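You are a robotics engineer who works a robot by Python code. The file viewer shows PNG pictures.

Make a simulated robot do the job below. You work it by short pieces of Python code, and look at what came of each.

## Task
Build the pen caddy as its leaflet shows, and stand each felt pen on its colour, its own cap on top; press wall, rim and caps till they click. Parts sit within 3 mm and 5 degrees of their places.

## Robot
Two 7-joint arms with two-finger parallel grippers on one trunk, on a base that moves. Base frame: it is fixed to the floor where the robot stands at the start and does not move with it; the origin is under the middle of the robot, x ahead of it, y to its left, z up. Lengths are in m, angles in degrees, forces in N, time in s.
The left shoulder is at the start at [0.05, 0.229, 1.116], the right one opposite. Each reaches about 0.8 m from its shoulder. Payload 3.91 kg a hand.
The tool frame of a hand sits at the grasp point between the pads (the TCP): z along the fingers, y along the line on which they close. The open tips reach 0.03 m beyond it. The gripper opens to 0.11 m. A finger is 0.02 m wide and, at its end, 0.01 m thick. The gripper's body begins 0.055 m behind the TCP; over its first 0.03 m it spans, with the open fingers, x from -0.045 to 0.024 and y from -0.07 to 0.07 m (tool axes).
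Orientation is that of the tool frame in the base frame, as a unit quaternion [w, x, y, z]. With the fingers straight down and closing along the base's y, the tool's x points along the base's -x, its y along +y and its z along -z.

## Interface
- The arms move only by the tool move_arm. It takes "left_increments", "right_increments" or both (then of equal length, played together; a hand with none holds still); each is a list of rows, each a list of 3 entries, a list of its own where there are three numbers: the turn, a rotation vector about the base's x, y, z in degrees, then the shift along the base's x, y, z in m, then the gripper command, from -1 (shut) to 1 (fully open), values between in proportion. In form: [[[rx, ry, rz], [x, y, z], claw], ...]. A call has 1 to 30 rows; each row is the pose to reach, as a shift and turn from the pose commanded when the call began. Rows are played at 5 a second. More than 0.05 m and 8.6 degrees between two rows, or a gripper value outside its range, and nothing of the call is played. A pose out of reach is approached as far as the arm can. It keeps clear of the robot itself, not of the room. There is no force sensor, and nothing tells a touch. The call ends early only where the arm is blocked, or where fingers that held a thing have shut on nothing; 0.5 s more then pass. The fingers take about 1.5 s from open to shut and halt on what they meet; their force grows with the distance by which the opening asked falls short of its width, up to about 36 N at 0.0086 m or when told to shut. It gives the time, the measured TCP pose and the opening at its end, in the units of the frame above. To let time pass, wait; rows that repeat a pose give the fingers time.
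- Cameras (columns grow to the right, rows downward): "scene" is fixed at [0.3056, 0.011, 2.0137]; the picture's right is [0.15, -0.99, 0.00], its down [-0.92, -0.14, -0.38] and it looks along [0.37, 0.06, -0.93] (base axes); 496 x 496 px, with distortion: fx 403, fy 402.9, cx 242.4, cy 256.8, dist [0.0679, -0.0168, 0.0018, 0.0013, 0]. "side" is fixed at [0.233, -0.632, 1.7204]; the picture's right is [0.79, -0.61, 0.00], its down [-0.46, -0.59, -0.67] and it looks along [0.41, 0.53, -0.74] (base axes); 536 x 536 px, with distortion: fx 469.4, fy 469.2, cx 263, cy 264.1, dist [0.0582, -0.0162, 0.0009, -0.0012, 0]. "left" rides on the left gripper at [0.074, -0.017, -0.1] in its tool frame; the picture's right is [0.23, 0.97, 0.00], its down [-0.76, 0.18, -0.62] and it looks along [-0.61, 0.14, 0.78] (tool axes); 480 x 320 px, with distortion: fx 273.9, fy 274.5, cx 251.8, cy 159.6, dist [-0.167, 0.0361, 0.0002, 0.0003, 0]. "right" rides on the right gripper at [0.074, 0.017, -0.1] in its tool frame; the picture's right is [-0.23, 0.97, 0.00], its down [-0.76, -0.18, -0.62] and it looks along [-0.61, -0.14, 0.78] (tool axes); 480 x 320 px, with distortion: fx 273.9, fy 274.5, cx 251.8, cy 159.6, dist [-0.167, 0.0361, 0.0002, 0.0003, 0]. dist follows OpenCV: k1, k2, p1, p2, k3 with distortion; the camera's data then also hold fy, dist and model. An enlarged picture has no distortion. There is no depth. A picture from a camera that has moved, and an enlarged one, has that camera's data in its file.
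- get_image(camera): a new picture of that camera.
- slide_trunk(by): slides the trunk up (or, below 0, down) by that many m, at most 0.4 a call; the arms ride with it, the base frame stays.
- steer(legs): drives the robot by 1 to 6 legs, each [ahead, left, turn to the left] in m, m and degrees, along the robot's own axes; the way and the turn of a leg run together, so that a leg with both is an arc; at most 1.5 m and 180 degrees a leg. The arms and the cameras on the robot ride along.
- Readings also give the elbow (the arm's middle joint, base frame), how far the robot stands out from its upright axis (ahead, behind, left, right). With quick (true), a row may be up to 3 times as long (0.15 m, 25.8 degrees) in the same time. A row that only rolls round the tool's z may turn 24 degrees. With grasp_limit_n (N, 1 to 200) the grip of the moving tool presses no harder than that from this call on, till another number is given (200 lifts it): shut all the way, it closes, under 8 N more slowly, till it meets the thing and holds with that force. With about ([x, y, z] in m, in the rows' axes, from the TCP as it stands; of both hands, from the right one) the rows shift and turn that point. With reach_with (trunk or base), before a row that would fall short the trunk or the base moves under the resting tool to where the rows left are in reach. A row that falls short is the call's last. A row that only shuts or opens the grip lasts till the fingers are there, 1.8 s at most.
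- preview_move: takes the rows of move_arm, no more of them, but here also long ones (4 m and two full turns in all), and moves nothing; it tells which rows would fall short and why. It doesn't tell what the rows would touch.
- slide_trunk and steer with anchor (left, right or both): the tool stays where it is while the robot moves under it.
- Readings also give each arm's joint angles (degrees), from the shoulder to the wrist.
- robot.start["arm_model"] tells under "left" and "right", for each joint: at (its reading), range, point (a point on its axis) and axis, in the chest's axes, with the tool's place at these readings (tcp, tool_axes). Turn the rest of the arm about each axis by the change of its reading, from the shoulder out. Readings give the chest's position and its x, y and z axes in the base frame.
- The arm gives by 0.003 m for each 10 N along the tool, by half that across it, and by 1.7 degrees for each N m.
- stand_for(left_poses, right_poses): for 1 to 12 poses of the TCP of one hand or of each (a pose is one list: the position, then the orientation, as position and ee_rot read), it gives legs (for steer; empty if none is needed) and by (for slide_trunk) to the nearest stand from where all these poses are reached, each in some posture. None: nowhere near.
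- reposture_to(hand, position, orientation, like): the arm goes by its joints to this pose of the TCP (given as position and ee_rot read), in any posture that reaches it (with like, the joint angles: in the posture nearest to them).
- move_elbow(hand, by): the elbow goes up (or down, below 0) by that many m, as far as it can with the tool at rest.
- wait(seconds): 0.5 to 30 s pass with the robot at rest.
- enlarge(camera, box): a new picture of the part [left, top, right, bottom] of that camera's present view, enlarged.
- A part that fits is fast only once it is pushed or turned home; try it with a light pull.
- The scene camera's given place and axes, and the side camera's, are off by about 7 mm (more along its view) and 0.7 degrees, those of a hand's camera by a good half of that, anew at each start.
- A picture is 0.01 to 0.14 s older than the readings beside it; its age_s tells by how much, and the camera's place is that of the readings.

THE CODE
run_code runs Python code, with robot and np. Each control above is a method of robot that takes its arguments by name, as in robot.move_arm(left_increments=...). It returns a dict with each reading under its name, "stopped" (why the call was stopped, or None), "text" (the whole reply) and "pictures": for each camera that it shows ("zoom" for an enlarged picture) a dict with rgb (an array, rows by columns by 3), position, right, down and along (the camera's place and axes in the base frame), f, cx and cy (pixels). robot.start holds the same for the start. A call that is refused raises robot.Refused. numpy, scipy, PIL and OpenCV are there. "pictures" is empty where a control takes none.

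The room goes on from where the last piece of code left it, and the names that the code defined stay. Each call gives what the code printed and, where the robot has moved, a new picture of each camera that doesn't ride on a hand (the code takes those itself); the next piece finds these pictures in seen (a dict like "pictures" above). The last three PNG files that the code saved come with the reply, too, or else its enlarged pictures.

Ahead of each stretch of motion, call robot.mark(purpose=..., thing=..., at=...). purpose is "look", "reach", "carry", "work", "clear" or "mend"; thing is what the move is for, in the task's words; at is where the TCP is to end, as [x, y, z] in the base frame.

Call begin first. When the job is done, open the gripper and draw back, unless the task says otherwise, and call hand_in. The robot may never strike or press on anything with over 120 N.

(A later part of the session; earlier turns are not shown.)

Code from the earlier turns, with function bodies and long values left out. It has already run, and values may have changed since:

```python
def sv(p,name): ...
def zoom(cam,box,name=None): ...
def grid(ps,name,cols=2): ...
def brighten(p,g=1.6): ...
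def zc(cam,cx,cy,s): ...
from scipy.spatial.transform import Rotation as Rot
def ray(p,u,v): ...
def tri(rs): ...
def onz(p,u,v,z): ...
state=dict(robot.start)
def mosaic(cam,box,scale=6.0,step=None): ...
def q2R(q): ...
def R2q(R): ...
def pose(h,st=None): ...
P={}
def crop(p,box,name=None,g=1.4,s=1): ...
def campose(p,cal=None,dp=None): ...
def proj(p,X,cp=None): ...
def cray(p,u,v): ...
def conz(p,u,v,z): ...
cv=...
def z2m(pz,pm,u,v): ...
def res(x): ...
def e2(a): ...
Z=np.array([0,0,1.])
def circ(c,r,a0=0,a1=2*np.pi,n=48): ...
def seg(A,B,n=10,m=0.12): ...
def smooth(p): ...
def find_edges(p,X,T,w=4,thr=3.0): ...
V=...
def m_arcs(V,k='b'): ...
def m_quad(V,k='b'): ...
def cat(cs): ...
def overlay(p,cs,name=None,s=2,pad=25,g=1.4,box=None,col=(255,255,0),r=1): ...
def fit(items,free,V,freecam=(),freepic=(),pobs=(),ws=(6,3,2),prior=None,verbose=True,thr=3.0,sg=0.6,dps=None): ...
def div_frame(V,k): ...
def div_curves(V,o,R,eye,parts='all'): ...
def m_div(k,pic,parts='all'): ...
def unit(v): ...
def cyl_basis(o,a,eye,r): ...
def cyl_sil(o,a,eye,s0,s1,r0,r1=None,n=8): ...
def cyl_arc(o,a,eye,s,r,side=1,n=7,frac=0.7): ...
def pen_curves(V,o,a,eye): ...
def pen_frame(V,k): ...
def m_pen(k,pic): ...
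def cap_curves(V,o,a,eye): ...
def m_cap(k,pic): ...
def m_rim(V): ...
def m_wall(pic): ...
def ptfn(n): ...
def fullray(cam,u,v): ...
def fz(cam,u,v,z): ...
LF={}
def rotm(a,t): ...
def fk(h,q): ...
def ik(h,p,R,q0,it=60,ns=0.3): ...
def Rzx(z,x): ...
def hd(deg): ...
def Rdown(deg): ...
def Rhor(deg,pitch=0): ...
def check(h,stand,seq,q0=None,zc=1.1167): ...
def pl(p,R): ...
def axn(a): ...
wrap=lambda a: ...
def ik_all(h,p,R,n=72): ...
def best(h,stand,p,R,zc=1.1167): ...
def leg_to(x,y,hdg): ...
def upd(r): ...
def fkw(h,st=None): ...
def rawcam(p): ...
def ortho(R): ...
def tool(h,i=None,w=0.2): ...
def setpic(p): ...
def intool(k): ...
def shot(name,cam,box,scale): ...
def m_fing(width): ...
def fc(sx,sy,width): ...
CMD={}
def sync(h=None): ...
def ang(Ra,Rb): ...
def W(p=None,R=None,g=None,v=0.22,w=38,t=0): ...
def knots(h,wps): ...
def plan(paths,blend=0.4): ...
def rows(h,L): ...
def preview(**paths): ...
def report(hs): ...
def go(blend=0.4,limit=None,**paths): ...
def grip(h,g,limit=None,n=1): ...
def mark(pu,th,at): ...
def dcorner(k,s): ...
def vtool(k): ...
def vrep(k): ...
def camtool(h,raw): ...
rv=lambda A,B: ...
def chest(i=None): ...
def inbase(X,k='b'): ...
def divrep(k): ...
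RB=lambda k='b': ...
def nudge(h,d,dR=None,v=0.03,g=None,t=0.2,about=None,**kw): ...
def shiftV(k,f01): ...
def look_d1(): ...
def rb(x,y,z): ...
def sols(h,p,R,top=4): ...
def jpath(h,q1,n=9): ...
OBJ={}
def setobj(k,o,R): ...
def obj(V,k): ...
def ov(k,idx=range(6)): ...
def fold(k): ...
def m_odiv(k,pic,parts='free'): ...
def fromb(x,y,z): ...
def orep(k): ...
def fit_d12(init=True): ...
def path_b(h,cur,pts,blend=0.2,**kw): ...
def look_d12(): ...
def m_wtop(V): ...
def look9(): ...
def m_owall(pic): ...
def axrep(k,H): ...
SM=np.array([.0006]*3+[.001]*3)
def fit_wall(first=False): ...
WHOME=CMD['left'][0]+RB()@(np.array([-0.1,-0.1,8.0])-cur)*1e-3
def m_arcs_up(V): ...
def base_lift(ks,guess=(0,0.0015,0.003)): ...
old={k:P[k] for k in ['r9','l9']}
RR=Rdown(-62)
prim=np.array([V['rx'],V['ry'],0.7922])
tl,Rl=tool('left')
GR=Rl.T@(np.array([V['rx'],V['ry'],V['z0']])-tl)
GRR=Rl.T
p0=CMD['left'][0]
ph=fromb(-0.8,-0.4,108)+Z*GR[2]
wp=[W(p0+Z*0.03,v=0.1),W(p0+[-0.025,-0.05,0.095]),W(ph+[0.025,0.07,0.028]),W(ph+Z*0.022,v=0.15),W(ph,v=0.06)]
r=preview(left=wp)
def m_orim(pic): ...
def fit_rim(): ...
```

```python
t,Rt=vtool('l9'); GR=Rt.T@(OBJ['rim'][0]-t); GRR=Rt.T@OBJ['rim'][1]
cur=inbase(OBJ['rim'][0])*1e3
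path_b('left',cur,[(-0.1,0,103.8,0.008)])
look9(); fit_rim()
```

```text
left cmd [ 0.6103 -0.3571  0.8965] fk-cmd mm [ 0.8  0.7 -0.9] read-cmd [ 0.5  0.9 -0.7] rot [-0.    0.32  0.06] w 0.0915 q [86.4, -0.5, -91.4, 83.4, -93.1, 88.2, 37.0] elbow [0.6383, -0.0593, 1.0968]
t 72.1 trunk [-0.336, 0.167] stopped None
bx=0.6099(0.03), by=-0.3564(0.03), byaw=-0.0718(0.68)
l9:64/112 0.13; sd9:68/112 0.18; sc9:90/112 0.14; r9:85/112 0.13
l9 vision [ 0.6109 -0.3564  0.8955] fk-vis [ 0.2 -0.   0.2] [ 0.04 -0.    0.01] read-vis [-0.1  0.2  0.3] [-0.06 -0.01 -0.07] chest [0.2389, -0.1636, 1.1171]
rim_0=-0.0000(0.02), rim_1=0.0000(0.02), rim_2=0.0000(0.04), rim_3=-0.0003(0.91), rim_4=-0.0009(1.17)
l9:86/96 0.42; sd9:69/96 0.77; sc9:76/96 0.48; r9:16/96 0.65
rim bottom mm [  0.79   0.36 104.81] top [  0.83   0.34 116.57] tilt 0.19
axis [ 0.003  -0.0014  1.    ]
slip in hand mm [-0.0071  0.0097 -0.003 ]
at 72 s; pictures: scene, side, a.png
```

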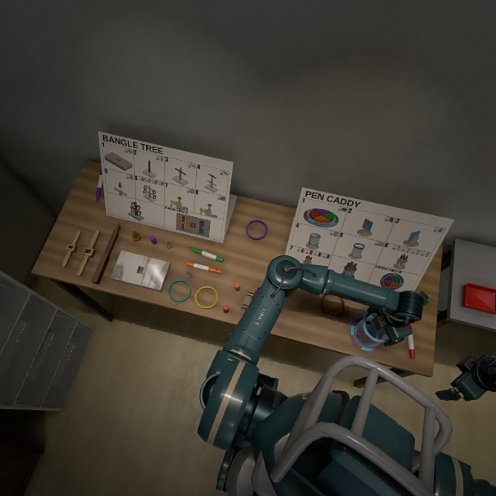

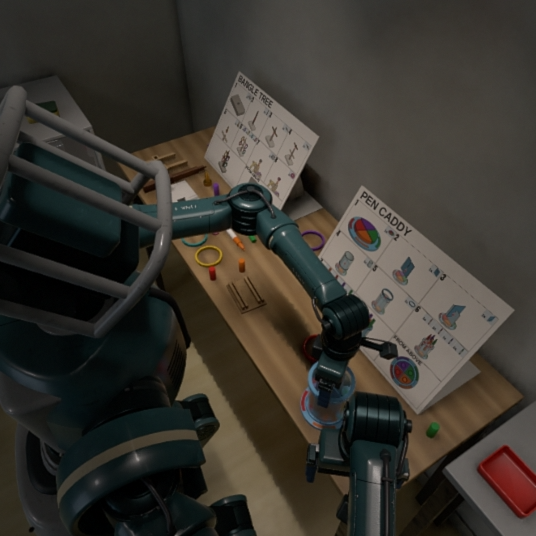

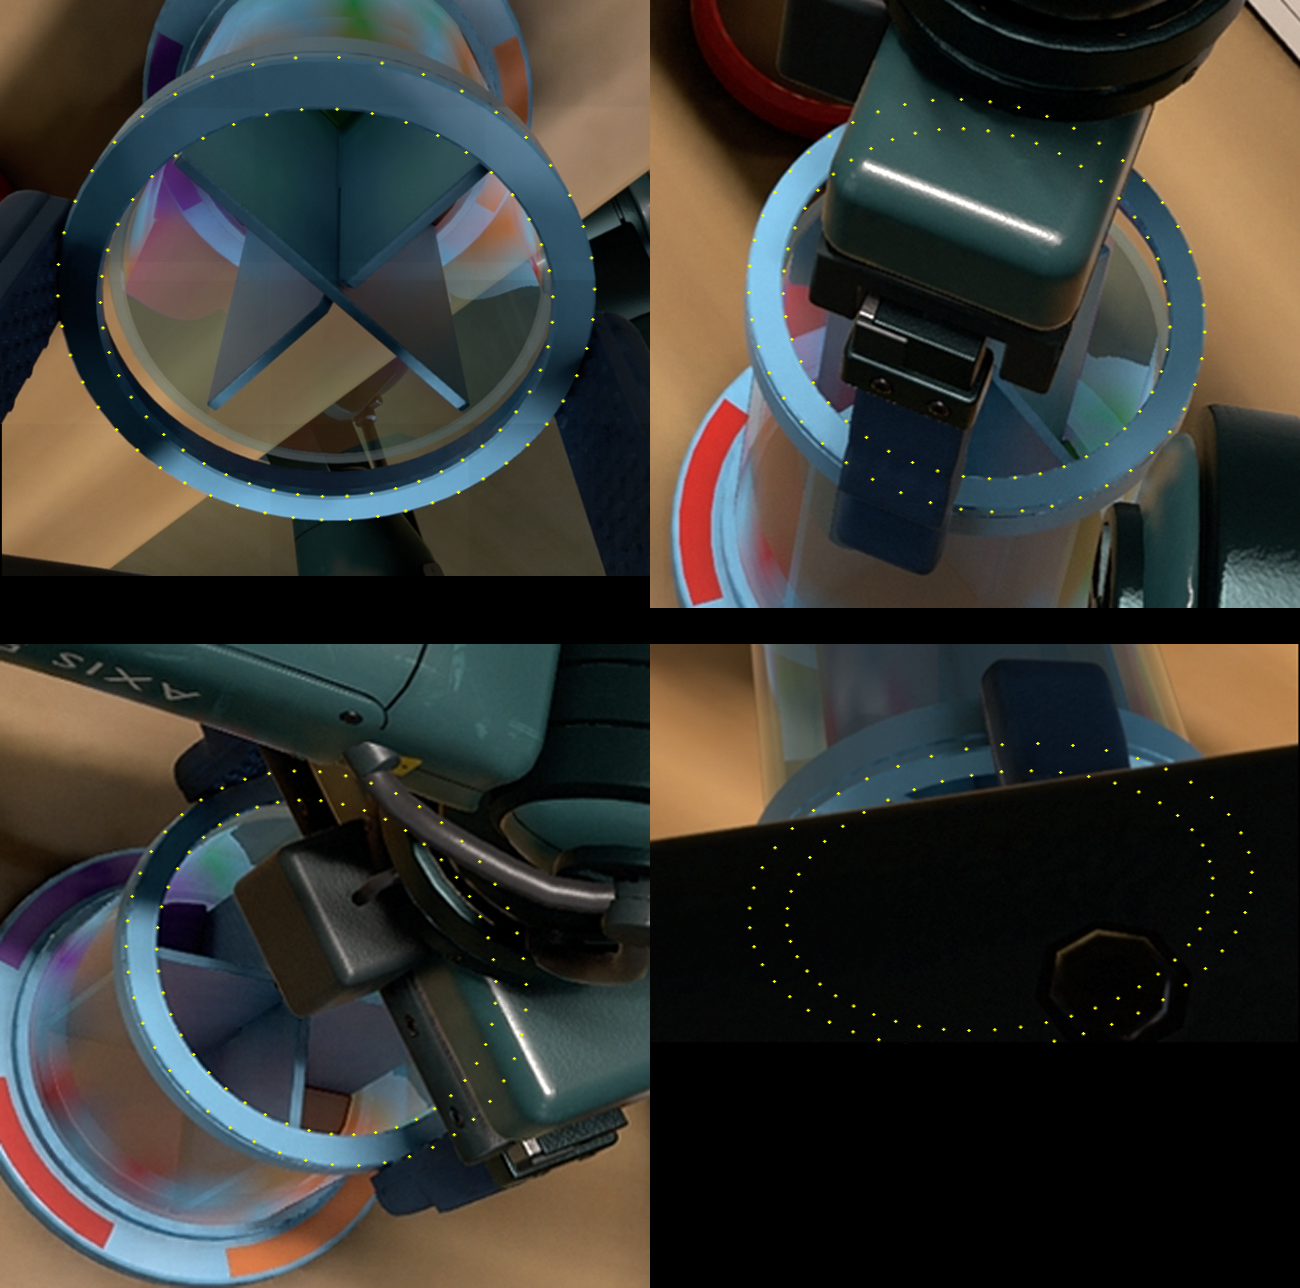

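```python
cur=inbase(OBJ['rim'][0])*1e3; cur[:2]=[0.5,0.25]
mark('work','rim',CMD['left'][0]+RB()@(np.array([0,0,93.5])-cur)*1e-3)
path_b('left',cur,[(0,0,103,0.008),(0,0,88,0.012)])
look9(); fit_rim()
```

```text
left cmd [ 0.6098 -0.3573  0.8797] fk-cmd mm [0.5 0.4 4.7] read-cmd [0.9 0.7 4.3] rot [-0.11  0.19 -0.02] w 0.0915 q [85.4, -0.6, -92.3, 83.3, -94.1, 87.1, 37.0] elbow [0.6384, -0.0598, 1.0923]
t 74.1 trunk [-0.336, 0.167] stopped None
bx=0.6100(0.03), by=-0.3563(0.03), byaw=-0.0725(0.67)
l9:65/112 0.14; sd9:70/112 0.21; sc9:91/112 0.16; r9:87/112 0.13
l9 vision [ 0.6101 -0.3567  0.8849] fk-vis [ 0.1 -0.2 -0.5] [ 0.02  0.04 -0.  ] read-vis [ 0.6  0.1 -0.9] [ 0.03 -0.13  0.01] chest [0.2387, -0.1633, 1.1148]
rim_0=-0.0001(0.02), rim_1=0.0001(0.03), rim_2=-0.0000(0.04), rim_3=0.0041(0.86), rim_4=0.0022(1.14)
l9:87/96 0.46; sd9:70/96 0.62; sc9:78/96 0.43; r9:27/96 0.40
rim bottom mm [-0.03 -0.03 94.17] top [  0.02  -0.08 105.92] tilt 0.32
axis [ 0.004  -0.0039  1.    ]
slip in hand mm [-0.1353  0.012   0.042 ]
at 74 s; pictures: scene, side, a.png
```

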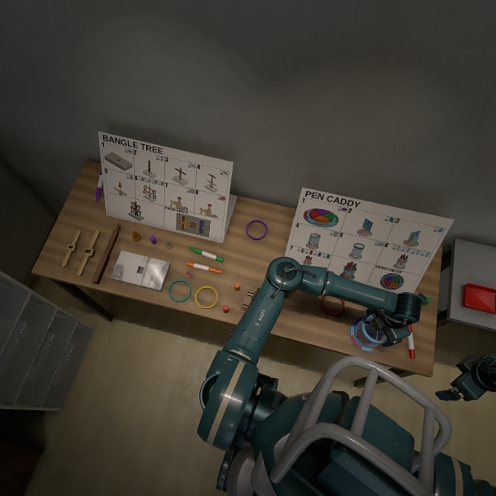

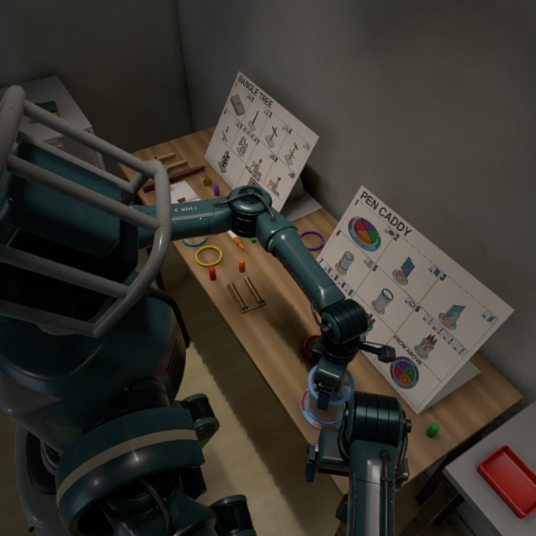

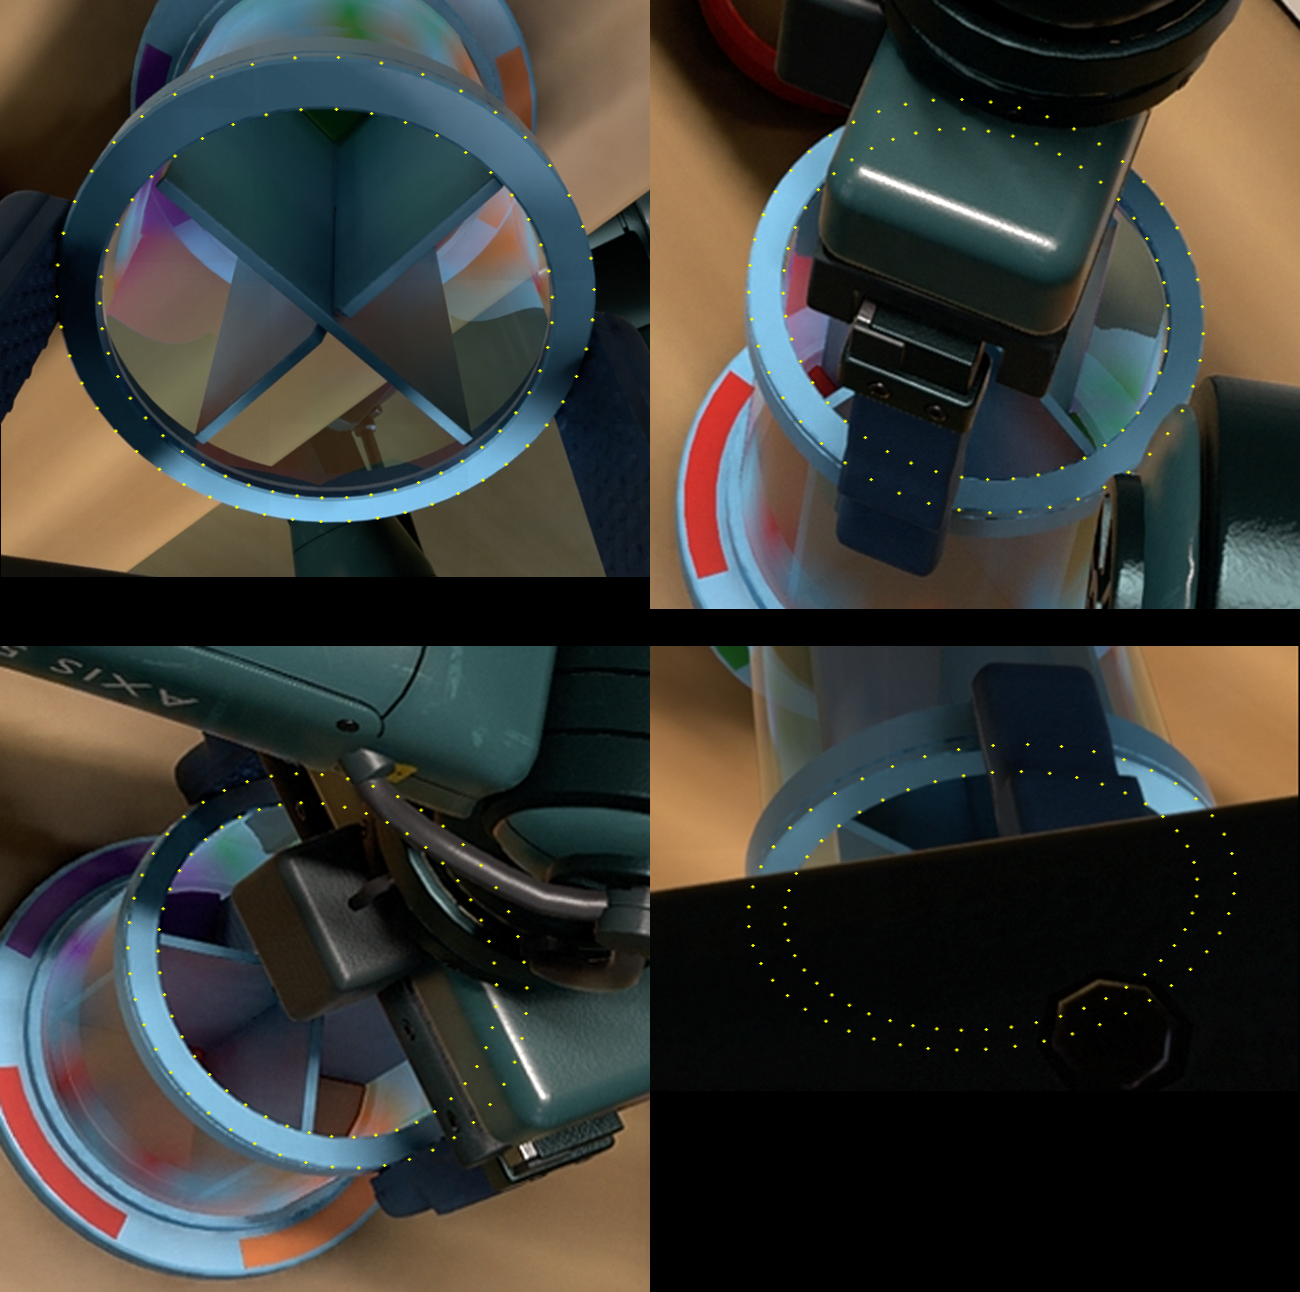

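```python
old={k:P[k] for k in ['r9','l9']}
RHOME=CMD['left'][0]+Z*0.0058
go(left=[W(RHOME+Z*0.003,v=0.015)],blend=0.2)
look9(); base_lift(['r9','sd9','sc9'],(0,0.003))
grid([crop(p,[0,0,3000,3000],s=650/max(p['rgb'].shape)) for p in [old['r9'],P['r9'],old['l9'],P['l9']]],'a.png')
```

```text
left cmd [ 0.6098 -0.3573  0.8885] fk-cmd mm [ 0.8  0.9 -1.2] read-cmd [ 1.3  1.3 -2. ] rot [ 0.07  0.25 -0.02] w 0.0915 q [85.7, -0.6, -92.1, 83.3, -93.8, 87.5, 37.0] elbow [0.6398, -0.056, 1.0922]
t 75.3 trunk [-0.336, 0.167] stopped None
bx=0.6098(0.04), by=-0.3560(0.03), byaw=-0.0715(0.81), bdz=0.0024(0.07)
r9:84/112 0.23; sd9:68/112 0.78; sc9:88/112 0.17
bx=0.6098(0.04), by=-0.3560(0.03), byaw=-0.0716(0.81), bdz=0.0024(0.07)
r9:84/112 0.23; sd9:68/112 0.77; sc9:87/112 0.16
at 75 s; pictures: scene, side, a.png
```

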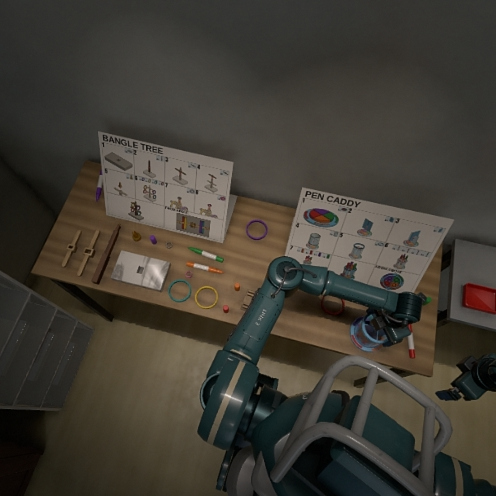

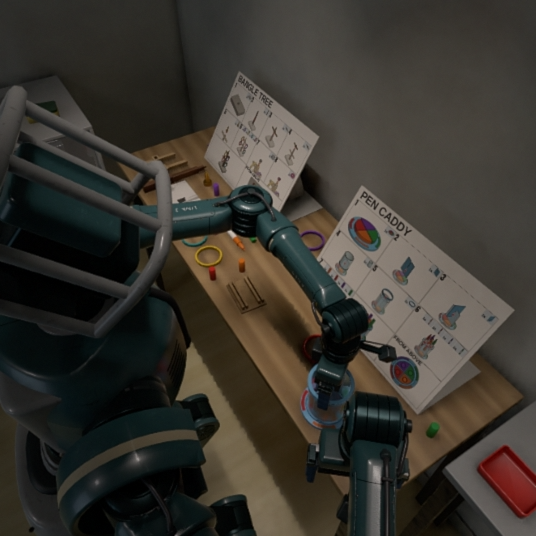

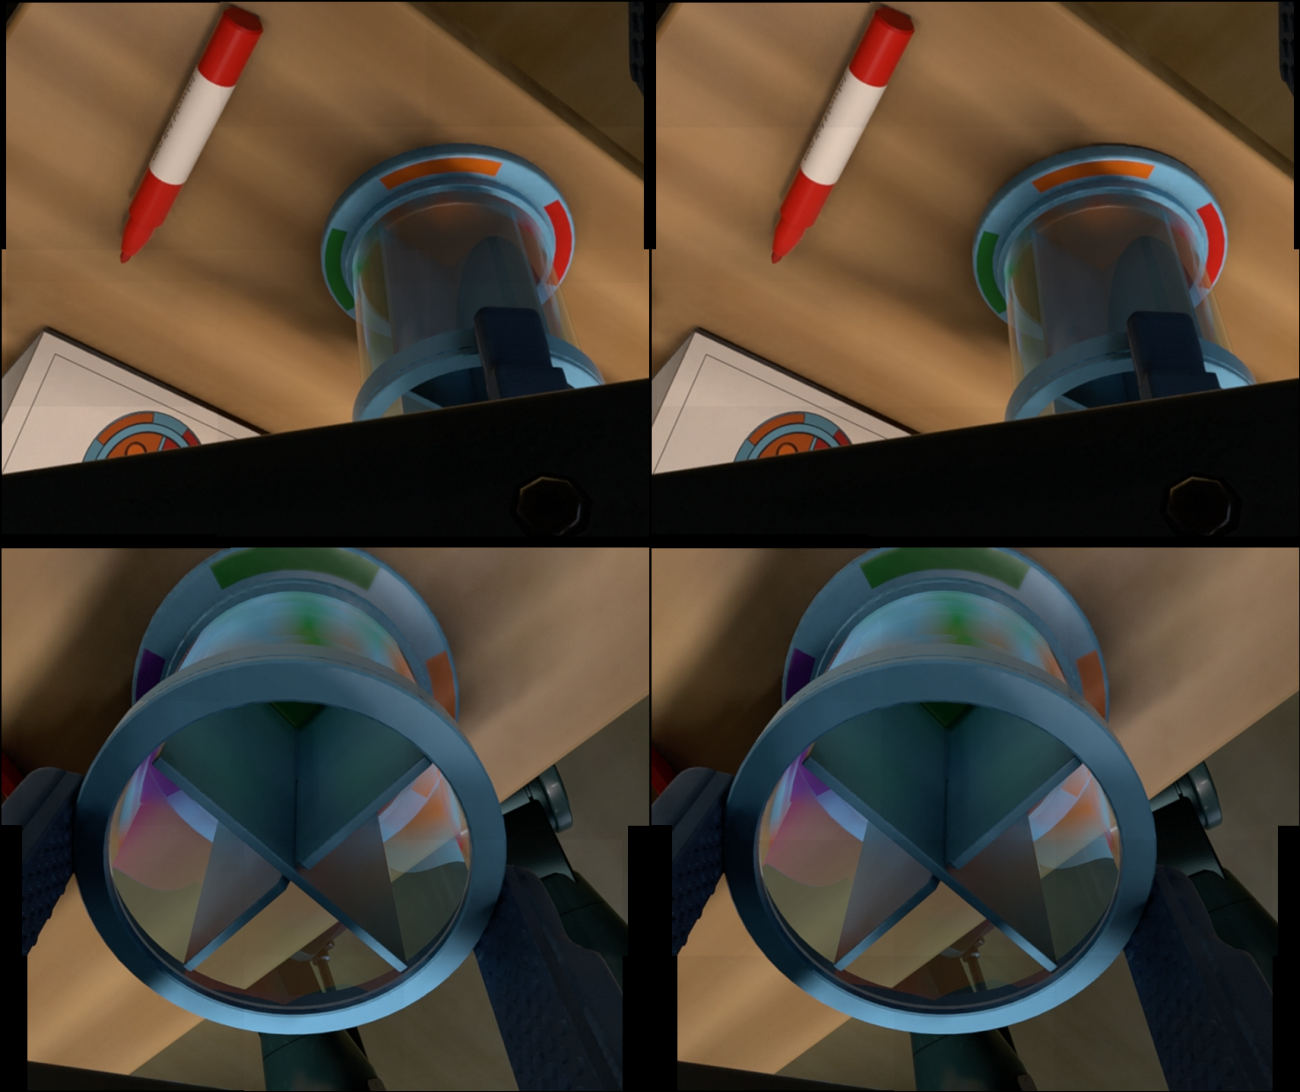

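```python
go(left=[W(CMD['left'][0]-Z*0.0033,v=0.012)],blend=0.2)
mark('clear','rim',CMD['left'][0]+Z*0.04)
grip('left',0.11)
for n,a,b in [('bTL',(443,13),(239,71)),('bTR',(1209,182),(320,137)),('pTL',(1604,327),(362,186)),('pTR',(2453,514),(514,310))]:
    LF[n],e=tri([cray(P['sc0'],*cv['sc0'](*a)),fullray('side',*b)])
for n,a in [('bBL',(486,487)),('bBR',(1149,646)),('pBL',(1489,782)),('pBR',(2214,953))]: LF[n]=conz(P['sc0'],*cv['sc0'](*a),0.7625)
from scipy.spatial import cKDTree
uu,vv=np.meshgrid(np.linspace(0,1,140),np.linspace(0,1,100)); uu=uu.reshape(-1,1); vv=vv.reshape(-1,1)
LEAF=cKDTree(np.concatenate([(1-vv)*((1-uu)*LF[k+'BL']+uu*LF[k+'BR'])+vv*((1-uu)*LF[k+'TL']+uu*LF[k+'TR']) for k in 'bp']))
def boxpts(x0,x1,y0,y1,z0,z1,n=7): return np.stack(np.meshgrid(np.linspace(x0,x1,n),np.linspace(y0,y1,n),np.linspace(z0,z1,n)),-1).reshape(-1,3)
def handpts(g):
    a=np.linspace(0,2*np.pi,20)
    return np.concatenate([boxpts(-.01,.01,-g/2-.015,g/2+.015,-.055,.03),boxpts(-.024,.024,-.07,.07,-.11,-.055,9),boxpts(-.065,-.024,-.03,.03,-.11,-.06),boxpts(.055,.1,-.04,.04,-.125,-.08)]+[np.c_[.05*np.cos(a),.05*np.sin(a),z+0*a] for z in np.linspace(-.24,-.11,8)])
def clearance(h,wps,extra=None):
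    L=plan({h:wps})[h]; out=[]
    for p,R,g in L:
        X=p+(handpts(g) if extra is None else np.r_[handpts(g),extra])@R.T; out.append(LEAF.query(X)[0].min())
    print('leaflet clearance mm',np.round(np.array(out)*1e3).astype(int))
TH=5
def pen_pick(k,roll=0):
    o,a=pen_frame(V,k); R=Rhor(np.degrees(V[k+'yaw']),90+TH); R=rotm(a,np.radians(roll))@R
    c=o+a*0.100; return c-R[:,2]*0.0245,R
def pen_put(sx,sy,yaw,dz=0):
    R=Rhor(yaw,TH); return fromb(17.3*sx,17.3*sy,118+dz)-R[:,2]*0.0245,R
def turnpath(pts,y0,y1,t0,t1,n=6,g=None,**kw):
    """follow the polyline pts while yaw and pitch change evenly"""
    pts=np.array(pts); s=np.r_[0,np.cumsum(np.linalg.norm(np.diff(pts,axis=0),axis=1))]; s/=s[-1]
    return [W([np.interp(u,s,pts[:,j]) for j in range(3)],Rhor(y0+u*(y1-y0),t0+u*(t1-t0)),None if g is None else g[0]+u*(g[1]-g[0]),**kw) for u in np.linspace(0,1,n+1)[1:]]
pg,Rg=pen_pick('pg'); print(pg,(pg+handpts(0.034)@Rg.T)[:,2].min()-V['z0'])
p0=CMD['left'][0]; yg=np.degrees(V['pgyaw'])
wp1=[W(p0+Z*0.04,v=0.12)]+turnpath([p0+Z*0.04,p0+[0.03,0.1,0.055],pg+[-0.03,-0.05,0.11],pg+Z*0.06],-62,yg,90,90+TH,g=(0.11,0.036))+[W(pg+Z*0.025,v=0.1)]
preview(left=wp1); clearance('left',wp1+[W(pg)])
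pp,Rp=pen_put(1,-1,-70,100)
wp2=[W(pg+Z*0.05,v=0.1)]+turnpath([pg+Z*0.05,pg+[-0.06,-0.08,0.16],pp+[0.0,0.1,0.02],pp],yg,-70,90+TH,TH)+[W(pp-Z*0.1)]
preview(left=wp1+[W(pg)]+wp2)
pr,Rr=pen_pick('pr_'); print(pr)
wr1=[W(pr+Z*0.06,Rr),W(pr)]
preview(right=wr1); clearance('right',wr1)
for y in (0,-10,-20):
    pp,Rp=pen_put(-1,1,y,100); preview(right=wr1+[W(pr+Z*0.06),W(pp+[-0.02,-0.05,0.03],Rp),W(pp),W(pp-Z*0.1)])
```

```text
left cmd [ 0.6098 -0.3573  0.8852] fk-cmd mm [1.6 0.3 0.2] read-cmd [-0.4  0.6 -0.7] rot [-0.08  0.23 -0.04] w 0.0915 q [85.5, -0.6, -92.2, 83.1, -94.0, 87.2, 36.8] elbow [0.6416, -0.0582, 1.0927]
t 76.1 trunk [-0.336, 0.167] stopped None
left cmd [ 0.6098 -0.3573  0.8852] fk-cmd mm [1.6 0.3 0.2] read-cmd [-0.2  0.6 -0.6] rot [-0.08  0.23 -0.04] w 0.1099 q [85.5, -0.6, -92.2, 83.1, -94.0, 87.2, 36.8] elbow [0.6416, -0.0582, 1.0927]
t 76.9 trunk [-0.336, 0.167] stopped None
[0.806  0.2272 0.7922] 0.0017200753892971932
42 rows: every row is in reach
leaflet clearance mm [126 134 139 138 136 136 136 135 135 136 138 141 145 150 155 161 168 174 177 174 167 160 154 151 150 149 145 138 128 119 108 112 130 124 104  86  71
  55  42  30  20  17]
86 rows: left hand would fall short: row 26, 27, 28, 29, 30 (row 26: joint 4 at its end (1 is at the shoulder); short by 0.053 m and 14.0 degrees; another posture of the arm reaches the last pose; with reach_with the robot looks for a place from which the rows are in reach)
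[ 0.6585 -0.4786  0.7922]
9 rows: every row is in reach
leaflet clearance mm [277 253 221 186 146 109  79  63  58]
37 rows: right hand would fall short: row 8, 9, 10, 11, 12, 13, 14, 15, 16, 17, 18, 19, 20, 21, 22, 23, 24, 25, 26, 27, 28, 29, 30 (row 8: the arm would meet the other arm; short by 0.039 m and 7.0 degrees; another posture of the arm reaches the last pose; with reach_with the robot looks for a place from which the rows are in reach)
36 rows: right hand would fall short: row 8, 9, 10, 11, 12, 13, 14, 15, 16, 17, 18, 19, 20, 21, 22, 23, 24, 25, 26, 27, 28, 29, 30 (row 8: the arm would meet the other arm; short by 0.021 m and 2.0 degrees; another posture of the arm reaches the last pose; with reach_with the robot looks for a place from which the rows are in reach)
35 rows: right hand would fall short: row 8, 9, 10, 11, 12, 13, 14, 15, 16, 17, 18, 19, 20, 21, 22, 23, 24, 25, 26, 27, 28, 29, 30 (row 8: the arm would meet the other arm; short by 0.021 m and 2.0 degrees; another posture of the arm reaches the last pose; with reach_with the robot looks for a place from which the rows are in reach)
at 77 s; pictures: scene, side
```

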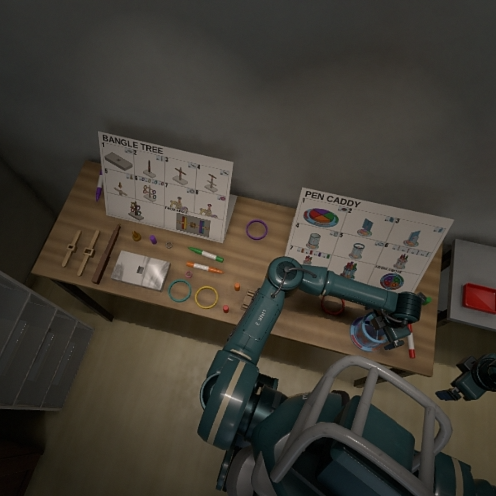

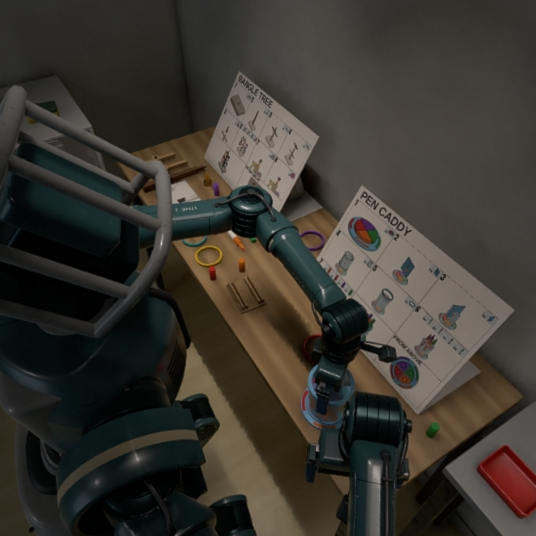

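```python
def Rhor(deg,pitch=0):
    c,s=np.cos(np.radians(pitch)),np.sin(np.radians(pitch)); return Rzx(hd(deg)*c-Z*s,Z*c+hd(deg)*s)
pg,Rg=pen_pick('pg'); print(pg,Rg[:,0],Rg[:,2],pen_frame(V,'pg')[1],(pg+handpts(0.034)@Rg.T)[:,2].min()-V['z0'])
print('pen axis in tool',Rg.T@pen_frame(V,'pg')[1],Rhor(-70,TH).T@Z)
p0=CMD['left'][0]
wp1=[W(p0+Z*0.04,v=0.12)]+turnpath([p0+Z*0.04,p0+[0.03,0.1,0.055],pg+[-0.03,-0.05,0.11],pg+Z*0.06],-62,yg,90,90+TH,g=(0.11,0.036))+[W(pg+Z*0.025,v=0.1)]
preview(left=wp1); clearance('left',wp1+[W(pg)])
def carry_left(pk,y0,pp,y1):
    mid=np.array([0.70,-0.04,0.99])
    return [W(pk+Z*0.05,v=0.1)]+turnpath([pk+Z*0.05,pk+[-0.03,-0.05,0.13],mid],y0,y1+15,90+TH,70,n=5)+turnpath([mid,pp+[0.015,0.07,0.025],pp+Z*0.015],y1+15,y1,70,TH,n=4)+[W(pp,v=0.08)]
for y in (-70,-85):
    pp,Rp=pen_put(1,-1,y,96); sols('left',pp-Z*0.096,Rp,2)
    preview(left=wp1+[W(pg)]+carry_left(pg,yg,pp,y)+[W(pp-Z*0.096)])
```

```text
[0.806  0.2272 0.7922] [ 0.2279  0.9698 -0.0872] [-0.0199 -0.0848 -0.9962] [0.2288 0.9735 0.    ] 0.0017200753892971932
pen axis in tool [ 0.9962  0.     -0.0872] [ 0.9962  0.     -0.0872]
24 rows: every row is in reach
leaflet clearance mm [126 134 142 145 148 147 139 131 125 121 112 101  98 108 116 113 103 101  84  69  54  41  30  20  17]
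   left 31 [  69.   27. -112.  112.  -46.  -41.  -66.] [0.63 0.09 1.01]
   left 31 [  41.   29.  -81.  112.  -32.  -25. -102.] [0.56 0.13 0.91]
57 rows: every row is in reach
   left 37 [ 54.  33. -90. 106. -69.  -8. -55.] [0.6  0.13 0.96]
   left 37 [  63.   32. -101.  106.  -75.  -15.  -43.] [0.62 0.12 0.99]
59 rows: every row is in reach
at 77 s; pictures: scene, side
```

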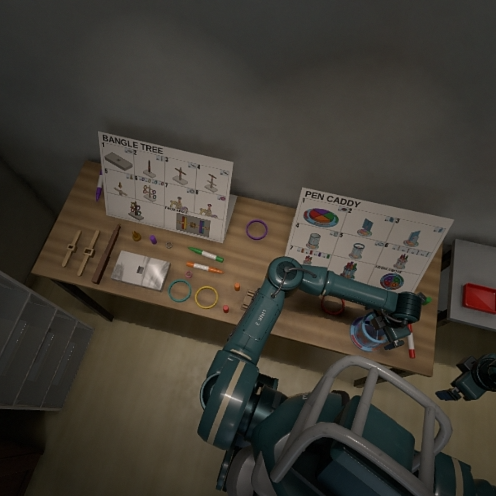

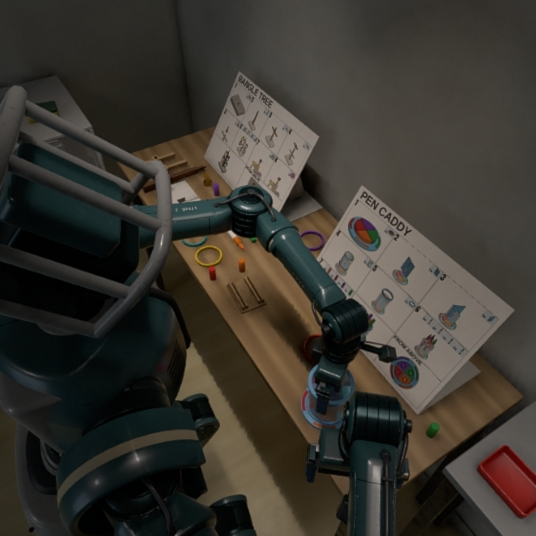

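```python
pk,Rk=pen_pick('po'); yk=np.degrees(V['poyaw'])
p0=CMD['left'][0]
wp1=[W(p0+Z*0.04,v=0.12)]+turnpath([p0+Z*0.04,p0+[0.03,0.1,0.05],pk+[-0.01,-0.05,0.10],pk+Z*0.06],-62,yk,90,90+TH,g=(0.11,0.036))+[W(pk+Z*0.022,v=0.1)]
pp,Rp=pen_put(-1,-1,-110,96)
def carry_left(pk,y0,pp,y1):
    mid=np.array([0.72,-0.03,0.97])
    return [W(pk+Z*0.05,v=0.1)]+turnpath([pk+Z*0.05,pk+[-0.03,-0.05,0.13],mid],y0,y1+10,90+TH,65,n=5)+turnpath([mid,pp+[0.025,0.07,0.025],pp+Z*0.015],y1+10,y1,65,TH,n=4)+[W(pp,v=0.08)]
full=wp1+[W(pk)]+carry_left(pk,yk,pp,-110)+[W(pp-Z*0.096)]
r=preview(left=full); clearance('left',full)
if 'every row is in reach' in r:
    mark('reach','orange felt pen',pk)
    go(left=wp1)
def pen_full(V,o,a,eye):
    return pen_curves(V,o,a,eye)+cyl_sil(o,a,eye,0.003,0.023,V['pr'],n=4)+cyl_sil(o,a,eye,0.078,0.098,V['pr'],n=4)
def look_pen(h,k):
    n=h[0]+'p'; shot(n,h,[150,0,350,240],3); eye=campose(P[n])[0]
    fn=lambda V:pen_full(V,*pen_frame(V,k),eye)
    b=np.array([V[k+s] for s in ['x','y','yaw']])
    fit([(n,fn)],[k+s for s in ['x','y','yaw']],V,ws=(6,3,2))
    print('change mm/mrad',(np.array([V[k+s] for s in ['x','y','yaw']])-b)*1e3)
    overlay(P[n],fn(V),'a.png',s=1,box=[0,0,900,900])
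look_pen('left','po')
```

```text
38 rows: every row is in reach
leaflet clearance mm [126 134 139 137 133 127 121 115 109 103 107 124 129 111  94  83  74  73  76  88 109 138 161 145 133 132 138 143 150 157 164 168 166 162 150 131 115
 110]
left cmd [0.7436 0.1433 0.8142] fk-cmd mm [ 1.6  0.  -1.1] read-cmd [ 1.4  0.6 -1.7] rot [ 0.    0.11 -0.09] w 0.0347 q [78.9, 74.6, -97.5, 100.3, -100.5, 75.7, -53.3] elbow [0.5175, 0.3061, 1.095]
t 81.2 trunk [-0.336, 0.167] stopped None
pox=0.7551(0.06), poy=0.2439(0.07), poyaw=-1.6803(0.98)
lp:46/46 0.34
change mm/mrad [ 0.5172 -0.989  -2.3289]
at 81 s; pictures: scene, side, a.png
```

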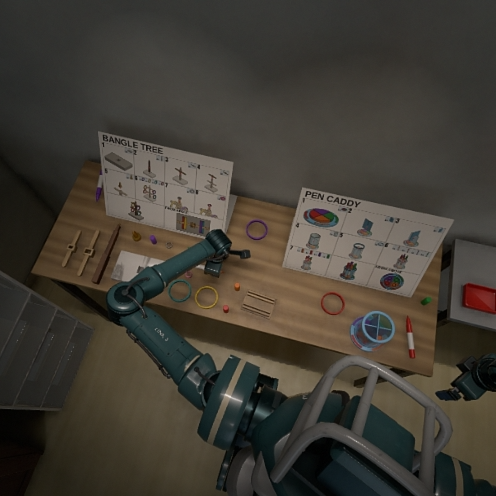

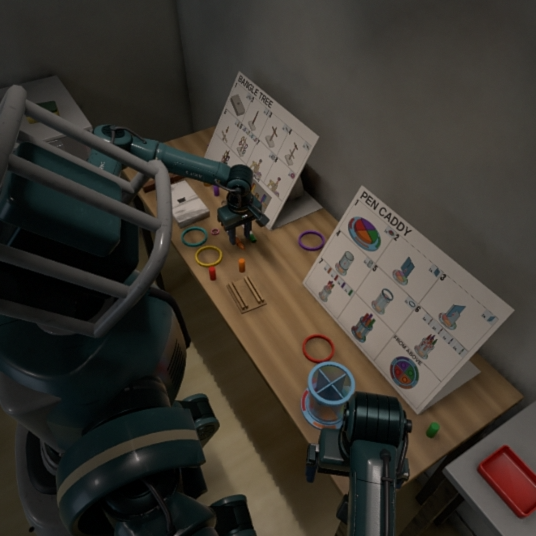

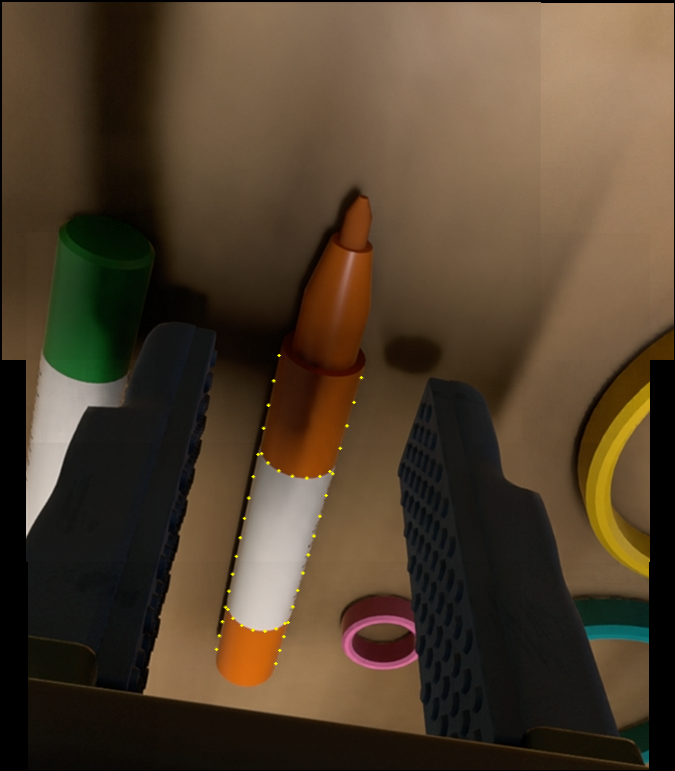

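```python
CMD['left'][0]=CMD['left'][0]+np.array([0.8,0.4,-0.8])*1e-3
CMD['right'][0]=CMD['right'][0]+np.array([0.9,-0.2,-0.6])*1e-3
def m_open(k,pic,part='all'):
    eye=campose(P[pic])[0]
    def fn(V):
        o,R=obj(V,k); a=R[:,2]
        nose=cyl_sil(o,a,eye,0.102,0.107,V['pn0'],None,3)+cyl_sil(o,a,eye,0.111,0.121,V['pn1'],V['pn2'],5)
        if part=='all': return pen_full(V,o,a,eye)+nose
        return cyl_sil(o,a,eye,0.078,0.099,V['pr'],n=8)+[cyl_arc(o,a,eye,V['ps3'],V['pr']),cyl_arc(o,a,eye,V['ps2'],V['pr'])]+nose
    return fn
V.update(pn0=0.0061,pn1=0.0056,pn2=0.0036,ps3=0.1)
def lying(k):
    o,a=pen_frame(V,k); setobj(k,o,Rzx(a,Z))
lying('po'); fit([('lp',m_open('po','lp','top'))],['pn0','pn1','pn2','ps3'],V,ws=(4,3,2),thr=1.5)
GP={}
def pick_pen(h,k,dz=-0.0003):
    pk,Rk=pen_pick(k); pk=pk+Z*dz
    go(**{h:[W(pk,Rk,0.028,v=0.05)]})
    grip(h,0,limit=25)
    t,R=tool(h); o,a=pen_frame(V,k); g=R.T@(o-t); ax=R.T@a; g[1]=0; ax[1]=0; GP[h]=(g,Rzx(ax,[0,1,0])); print('pen in hand',g,ax)
    return pk,0.012<state[h+'_gripper_width']<0.0175
pk,ok=pick_pen('left','po')
wp=carry_left(pk,yk,pp,-110)
if ok:
    mark('carry','orange felt pen',pp-Z*0.096)
    go(left=wp)
def look_c():
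    shot('l9','left',[170,40,330,240],3); shot('r9','right',[200,120,350,250],4); shot('sd9','side',[285,335,380,434],6); shot('sc9','scene',[340,280,425,362],6)
look_c()
t,Rt=vtool('l9'); setobj('po',t+Rt@GP['left'][0],Rt@GP['left'][1])
grid([overlay(P[k],m_open('po',k)(V),s=650,box=[0,0,*P[k]['rgb'].shape[1::-1]]) for k in ['l9','r9','sd9','sc9']],'a.png')
```

```text
pn0=0.0061(0.05), pn1=0.0061(0.07), pn2=0.0038(0.07), ps3=0.1000(0.06)
lp:46/46 0.30
left cmd [0.7439 0.1424 0.7919] fk-cmd mm [ 0.   0.5 -0.8] read-cmd [ 1.  -0.1  0.1] rot [0.06 0.19 0.11] w 0.028 q [76.4, 73.4, -98.4, 98.9, -101.7, 72.7, -52.7] elbow [0.5244, 0.2988, 1.0894]
t 82.5 trunk [-0.336, 0.167] stopped None
left cmd [0.7439 0.1424 0.7919] fk-cmd mm [ 0.3 -0.4  0.4] read-cmd [-0.1 -1.4  1.1] rot [-0.03  0.17  0.08] w 0.0147 q [76.5, 73.4, -98.3, 99.0, -101.6, 72.8, -52.7] elbow [0.5244, 0.2988, 1.0894]
t 83.8 trunk [-0.336, 0.167] stopped None
pen in hand [-0.1002  0.      0.0334] [ 0.9963  0.     -0.0863]
left cmd [ 0.5998 -0.3494  0.9758] fk-cmd mm [-1.  -0.5  0.5] read-cmd [ 0.  -1.6  0.6] rot [-0.15  0.28 -0.08] w 0.0147 q [55.3, 30.6, -70.6, 104.8, -50.9, 30.3, -66.8] elbow [0.6029, 0.1213, 0.9634]
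t 88.0 trunk [-0.336, 0.167] stopped None
at 88 s; pictures: scene, side, a.png
```

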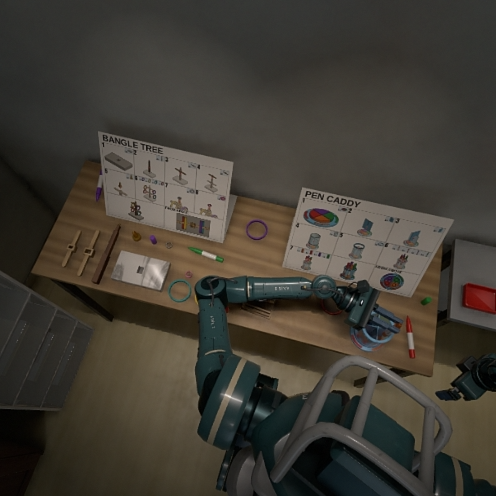

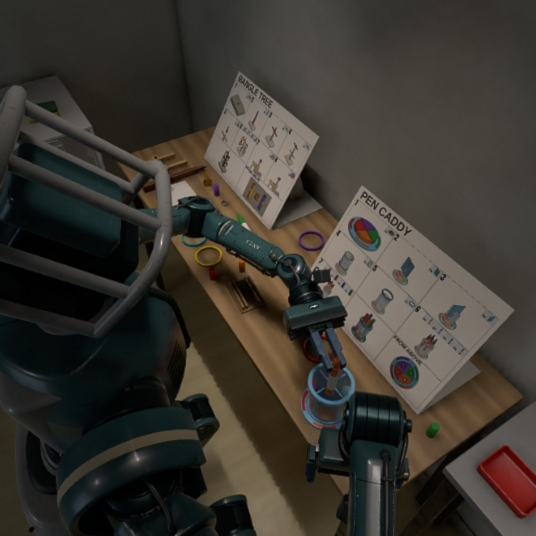

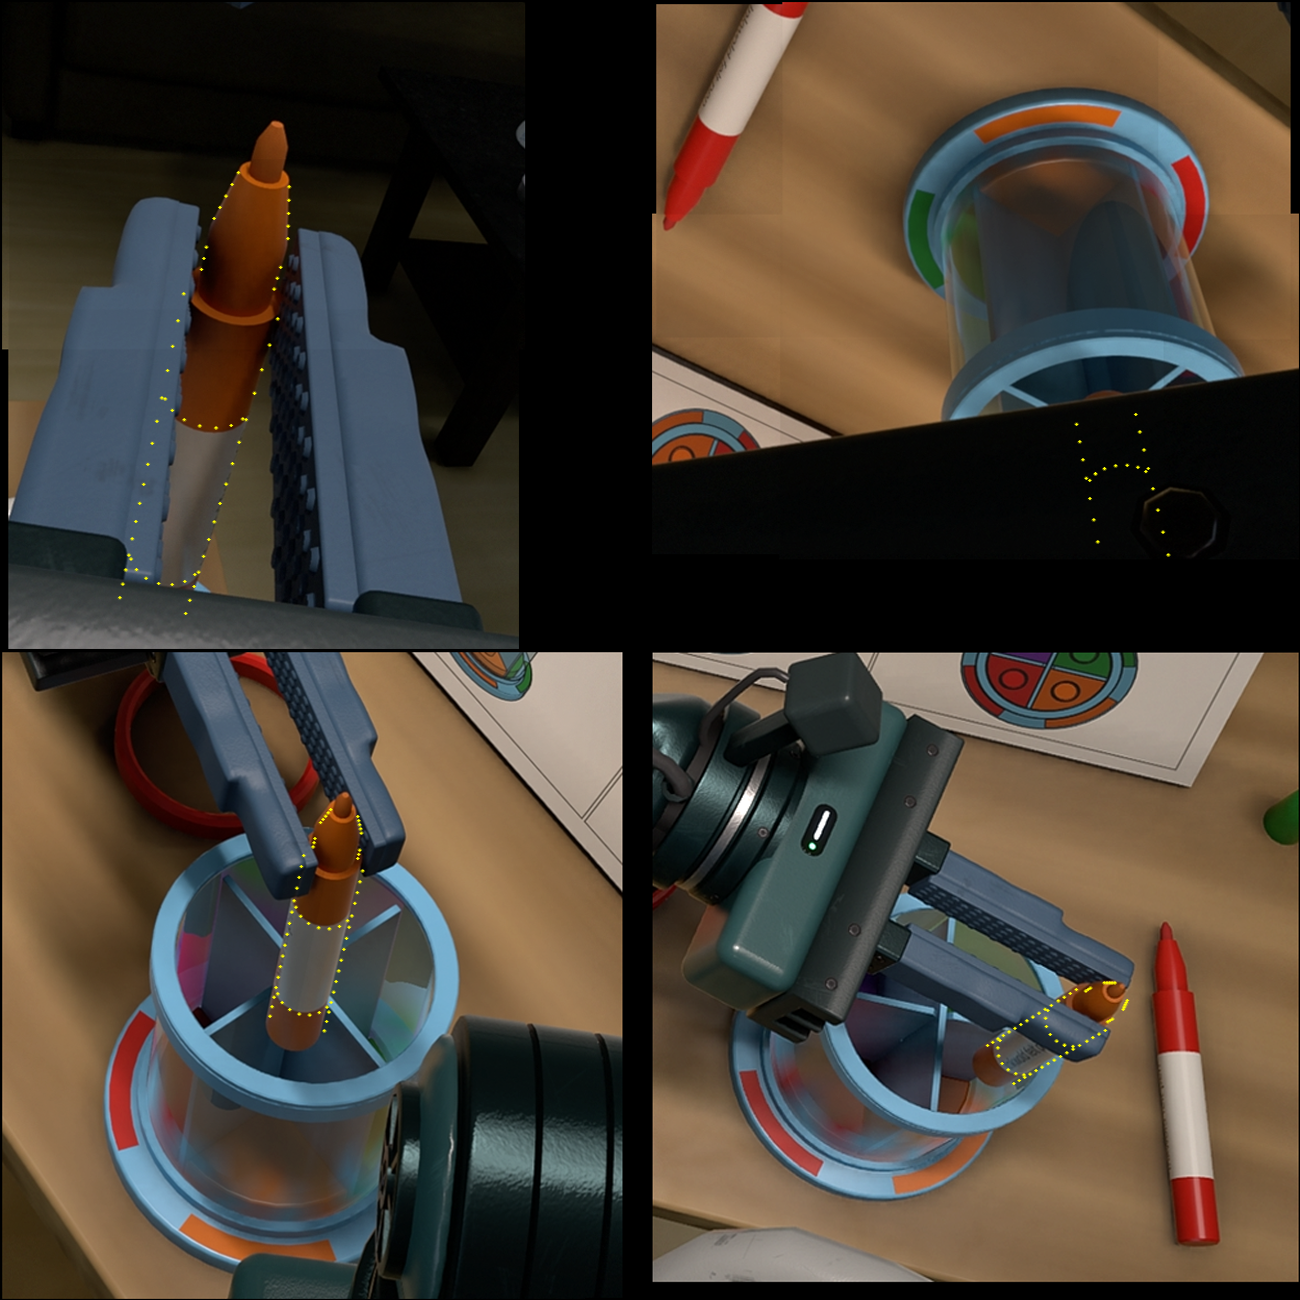

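```python
V['ht']=0.1059
def m_top(V):
    c=np.array([V['bx'],V['by'],V['z0']+V['ht']]); return [circ(c,V['rro']),circ(c,V['rri'])]
def fit_caddy(ks,hp,free=('bx','by','byaw')):
    fit([(k,m_arcs) for k in ks]+[(k,m_top,0.6) for k in ks],list(free),V,freepic=hp,ws=(5,3,2),dps=SM)
def fit_pen(k,ks,part='all',ws=(4,3,2)):
    its=[(p,m_open(k,p,part)) for p in ks]
    fit(its,ov(k,range(5)),V,ws=ws,thr=2,prior={f'{k}_{i}':(0,0.003 if i<3 else 0.03) for i in range(5)}); fold(k); axrep(k,0.11)
    return its
fit_caddy(['r9','sd9','sc9'],['r9'])
its=fit_pen('po',['l9','sd9','sc9'])
QUAD={'po':(-1,-1),'pg':(1,-1),'pr_':(-1,1),'pp':(1,1)}
def lower_pen(h,k,pic,z=20.5):
    t,Rt=vtool(pic); o,R=OBJ[k]; GP[h]=(Rt.T@(o-t),Rt.T@R)
    w=np.cross(R[:,2],Z); D=Rot.from_rotvec(w if np.linalg.norm(w)>0.006 else 0*w).as_matrix()
    sx,sy=QUAD[k]; Rn=D@Rt; tn=fromb(17.3*sx,17.3*sy,z)-Rn@GP[h][0]
    print('turn',np.degrees(w),'to',tn)
    go(**{h:[W(np.r_[tn[:2],CMD[h][0][2]-0.008],D@CMD[h][1],v=0.04),W(tn+Z*0.01,v=0.09),W(tn,v=0.03)]})
lower_pen('left','po','l9')
def recheck(h,k,pic,ks):
    fit_caddy(ks,[p for p in ks if p[0] in 'lr']); vrep(pic)
    t,Rt=vtool(pic); setobj(k,t+Rt@GP[h][0],Rt@GP[h][1]); axrep(k,0.11)
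    its=fit_pen(k,ks,'top',(3,2))
    print('finger low edge mm',min(inbase(t+Rt@np.array([-0.0105,y,z]))[2] for y in(-.02,.02) for z in (0.03,-0.04))*1e3)
    grid([overlay(P[p],fn(V)+m_top(V),s=650,pad=70) for p,fn in its],'a.png')
look_c(); recheck('left','po','l9',['l9','r9','sd9','sc9'])
```

```text
bx=0.6108(0.03), by=-0.3565(0.03), byaw=-0.0723(0.85)
r9:91/112 0.20; sd9:62/112 0.13; sc9:69/112 0.15; r9:34/96 0.31; sd9:85/96 0.34; sc9:82/96 0.41
po_0=0.0001(0.06), po_1=0.0012(0.07), po_2=0.0001(0.07), po_3=-0.0001(0.83), po_4=0.0047(0.72)
l9:43/62 0.50; sd9:61/62 0.34; sc9:58/62 0.57
po bottom mm [-19.47 -17.1  114.2 ] top [-18.46 -16.84 224.19] tilt 0.54
turn [ 0.0998 -0.5342  0.    ] to [ 0.6002 -0.3505  0.8828]
left cmd [ 0.6002 -0.3505  0.8828] fk-cmd mm [-0.   0.  -0.9] read-cmd [-0.3  0.4 -0.3] rot [-0.13  0.34 -0.07] w 0.0147 q [43.2, 27.0, -68.7, 94.7, -48.9, 35.5, -83.7] elbow [0.5721, 0.1119, 0.9135]
t 90.0 trunk [-0.336, 0.167] stopped None
bx=0.6109(0.03), by=-0.3565(0.03), byaw=-0.0732(0.83)
l9:5/112 0.93; r9:91/112 0.17; sd9:75/112 0.21; sc9:74/112 0.15; l9:13/96 0.63; r9:34/96 0.44; sd9:83/96 0.34; sc9:84/96 0.32
l9 vision [ 0.6005 -0.3506  0.8819] fk-vis [-0.2  0.1 -0. ] [-0.    0.02  0.03] read-vis [-0.6  0.5  0.6] [-0.02 -0.08 -0.12] chest [0.2382, -0.1634, 1.1168]
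po bottom mm [-17.19 -17.37  19.59] top [-17.07 -17.39 129.59] tilt 0.06
po_0=-0.0011(0.25), po_1=-0.0004(0.29), po_2=-0.0003(0.06), po_3=0.0001(3.08), po_4=0.0075(2.52)
l9:36/46 0.81; r9:11/46 0.57; sd9:45/46 1.09; sc9:39/46 0.85
po bottom mm [-18.26 -17.85  19.3 ] top [-17.32 -17.82 129.29] tilt 0.49
finger low edge mm 109.0437609934447
at 90 s; pictures: scene, side, a.png
```

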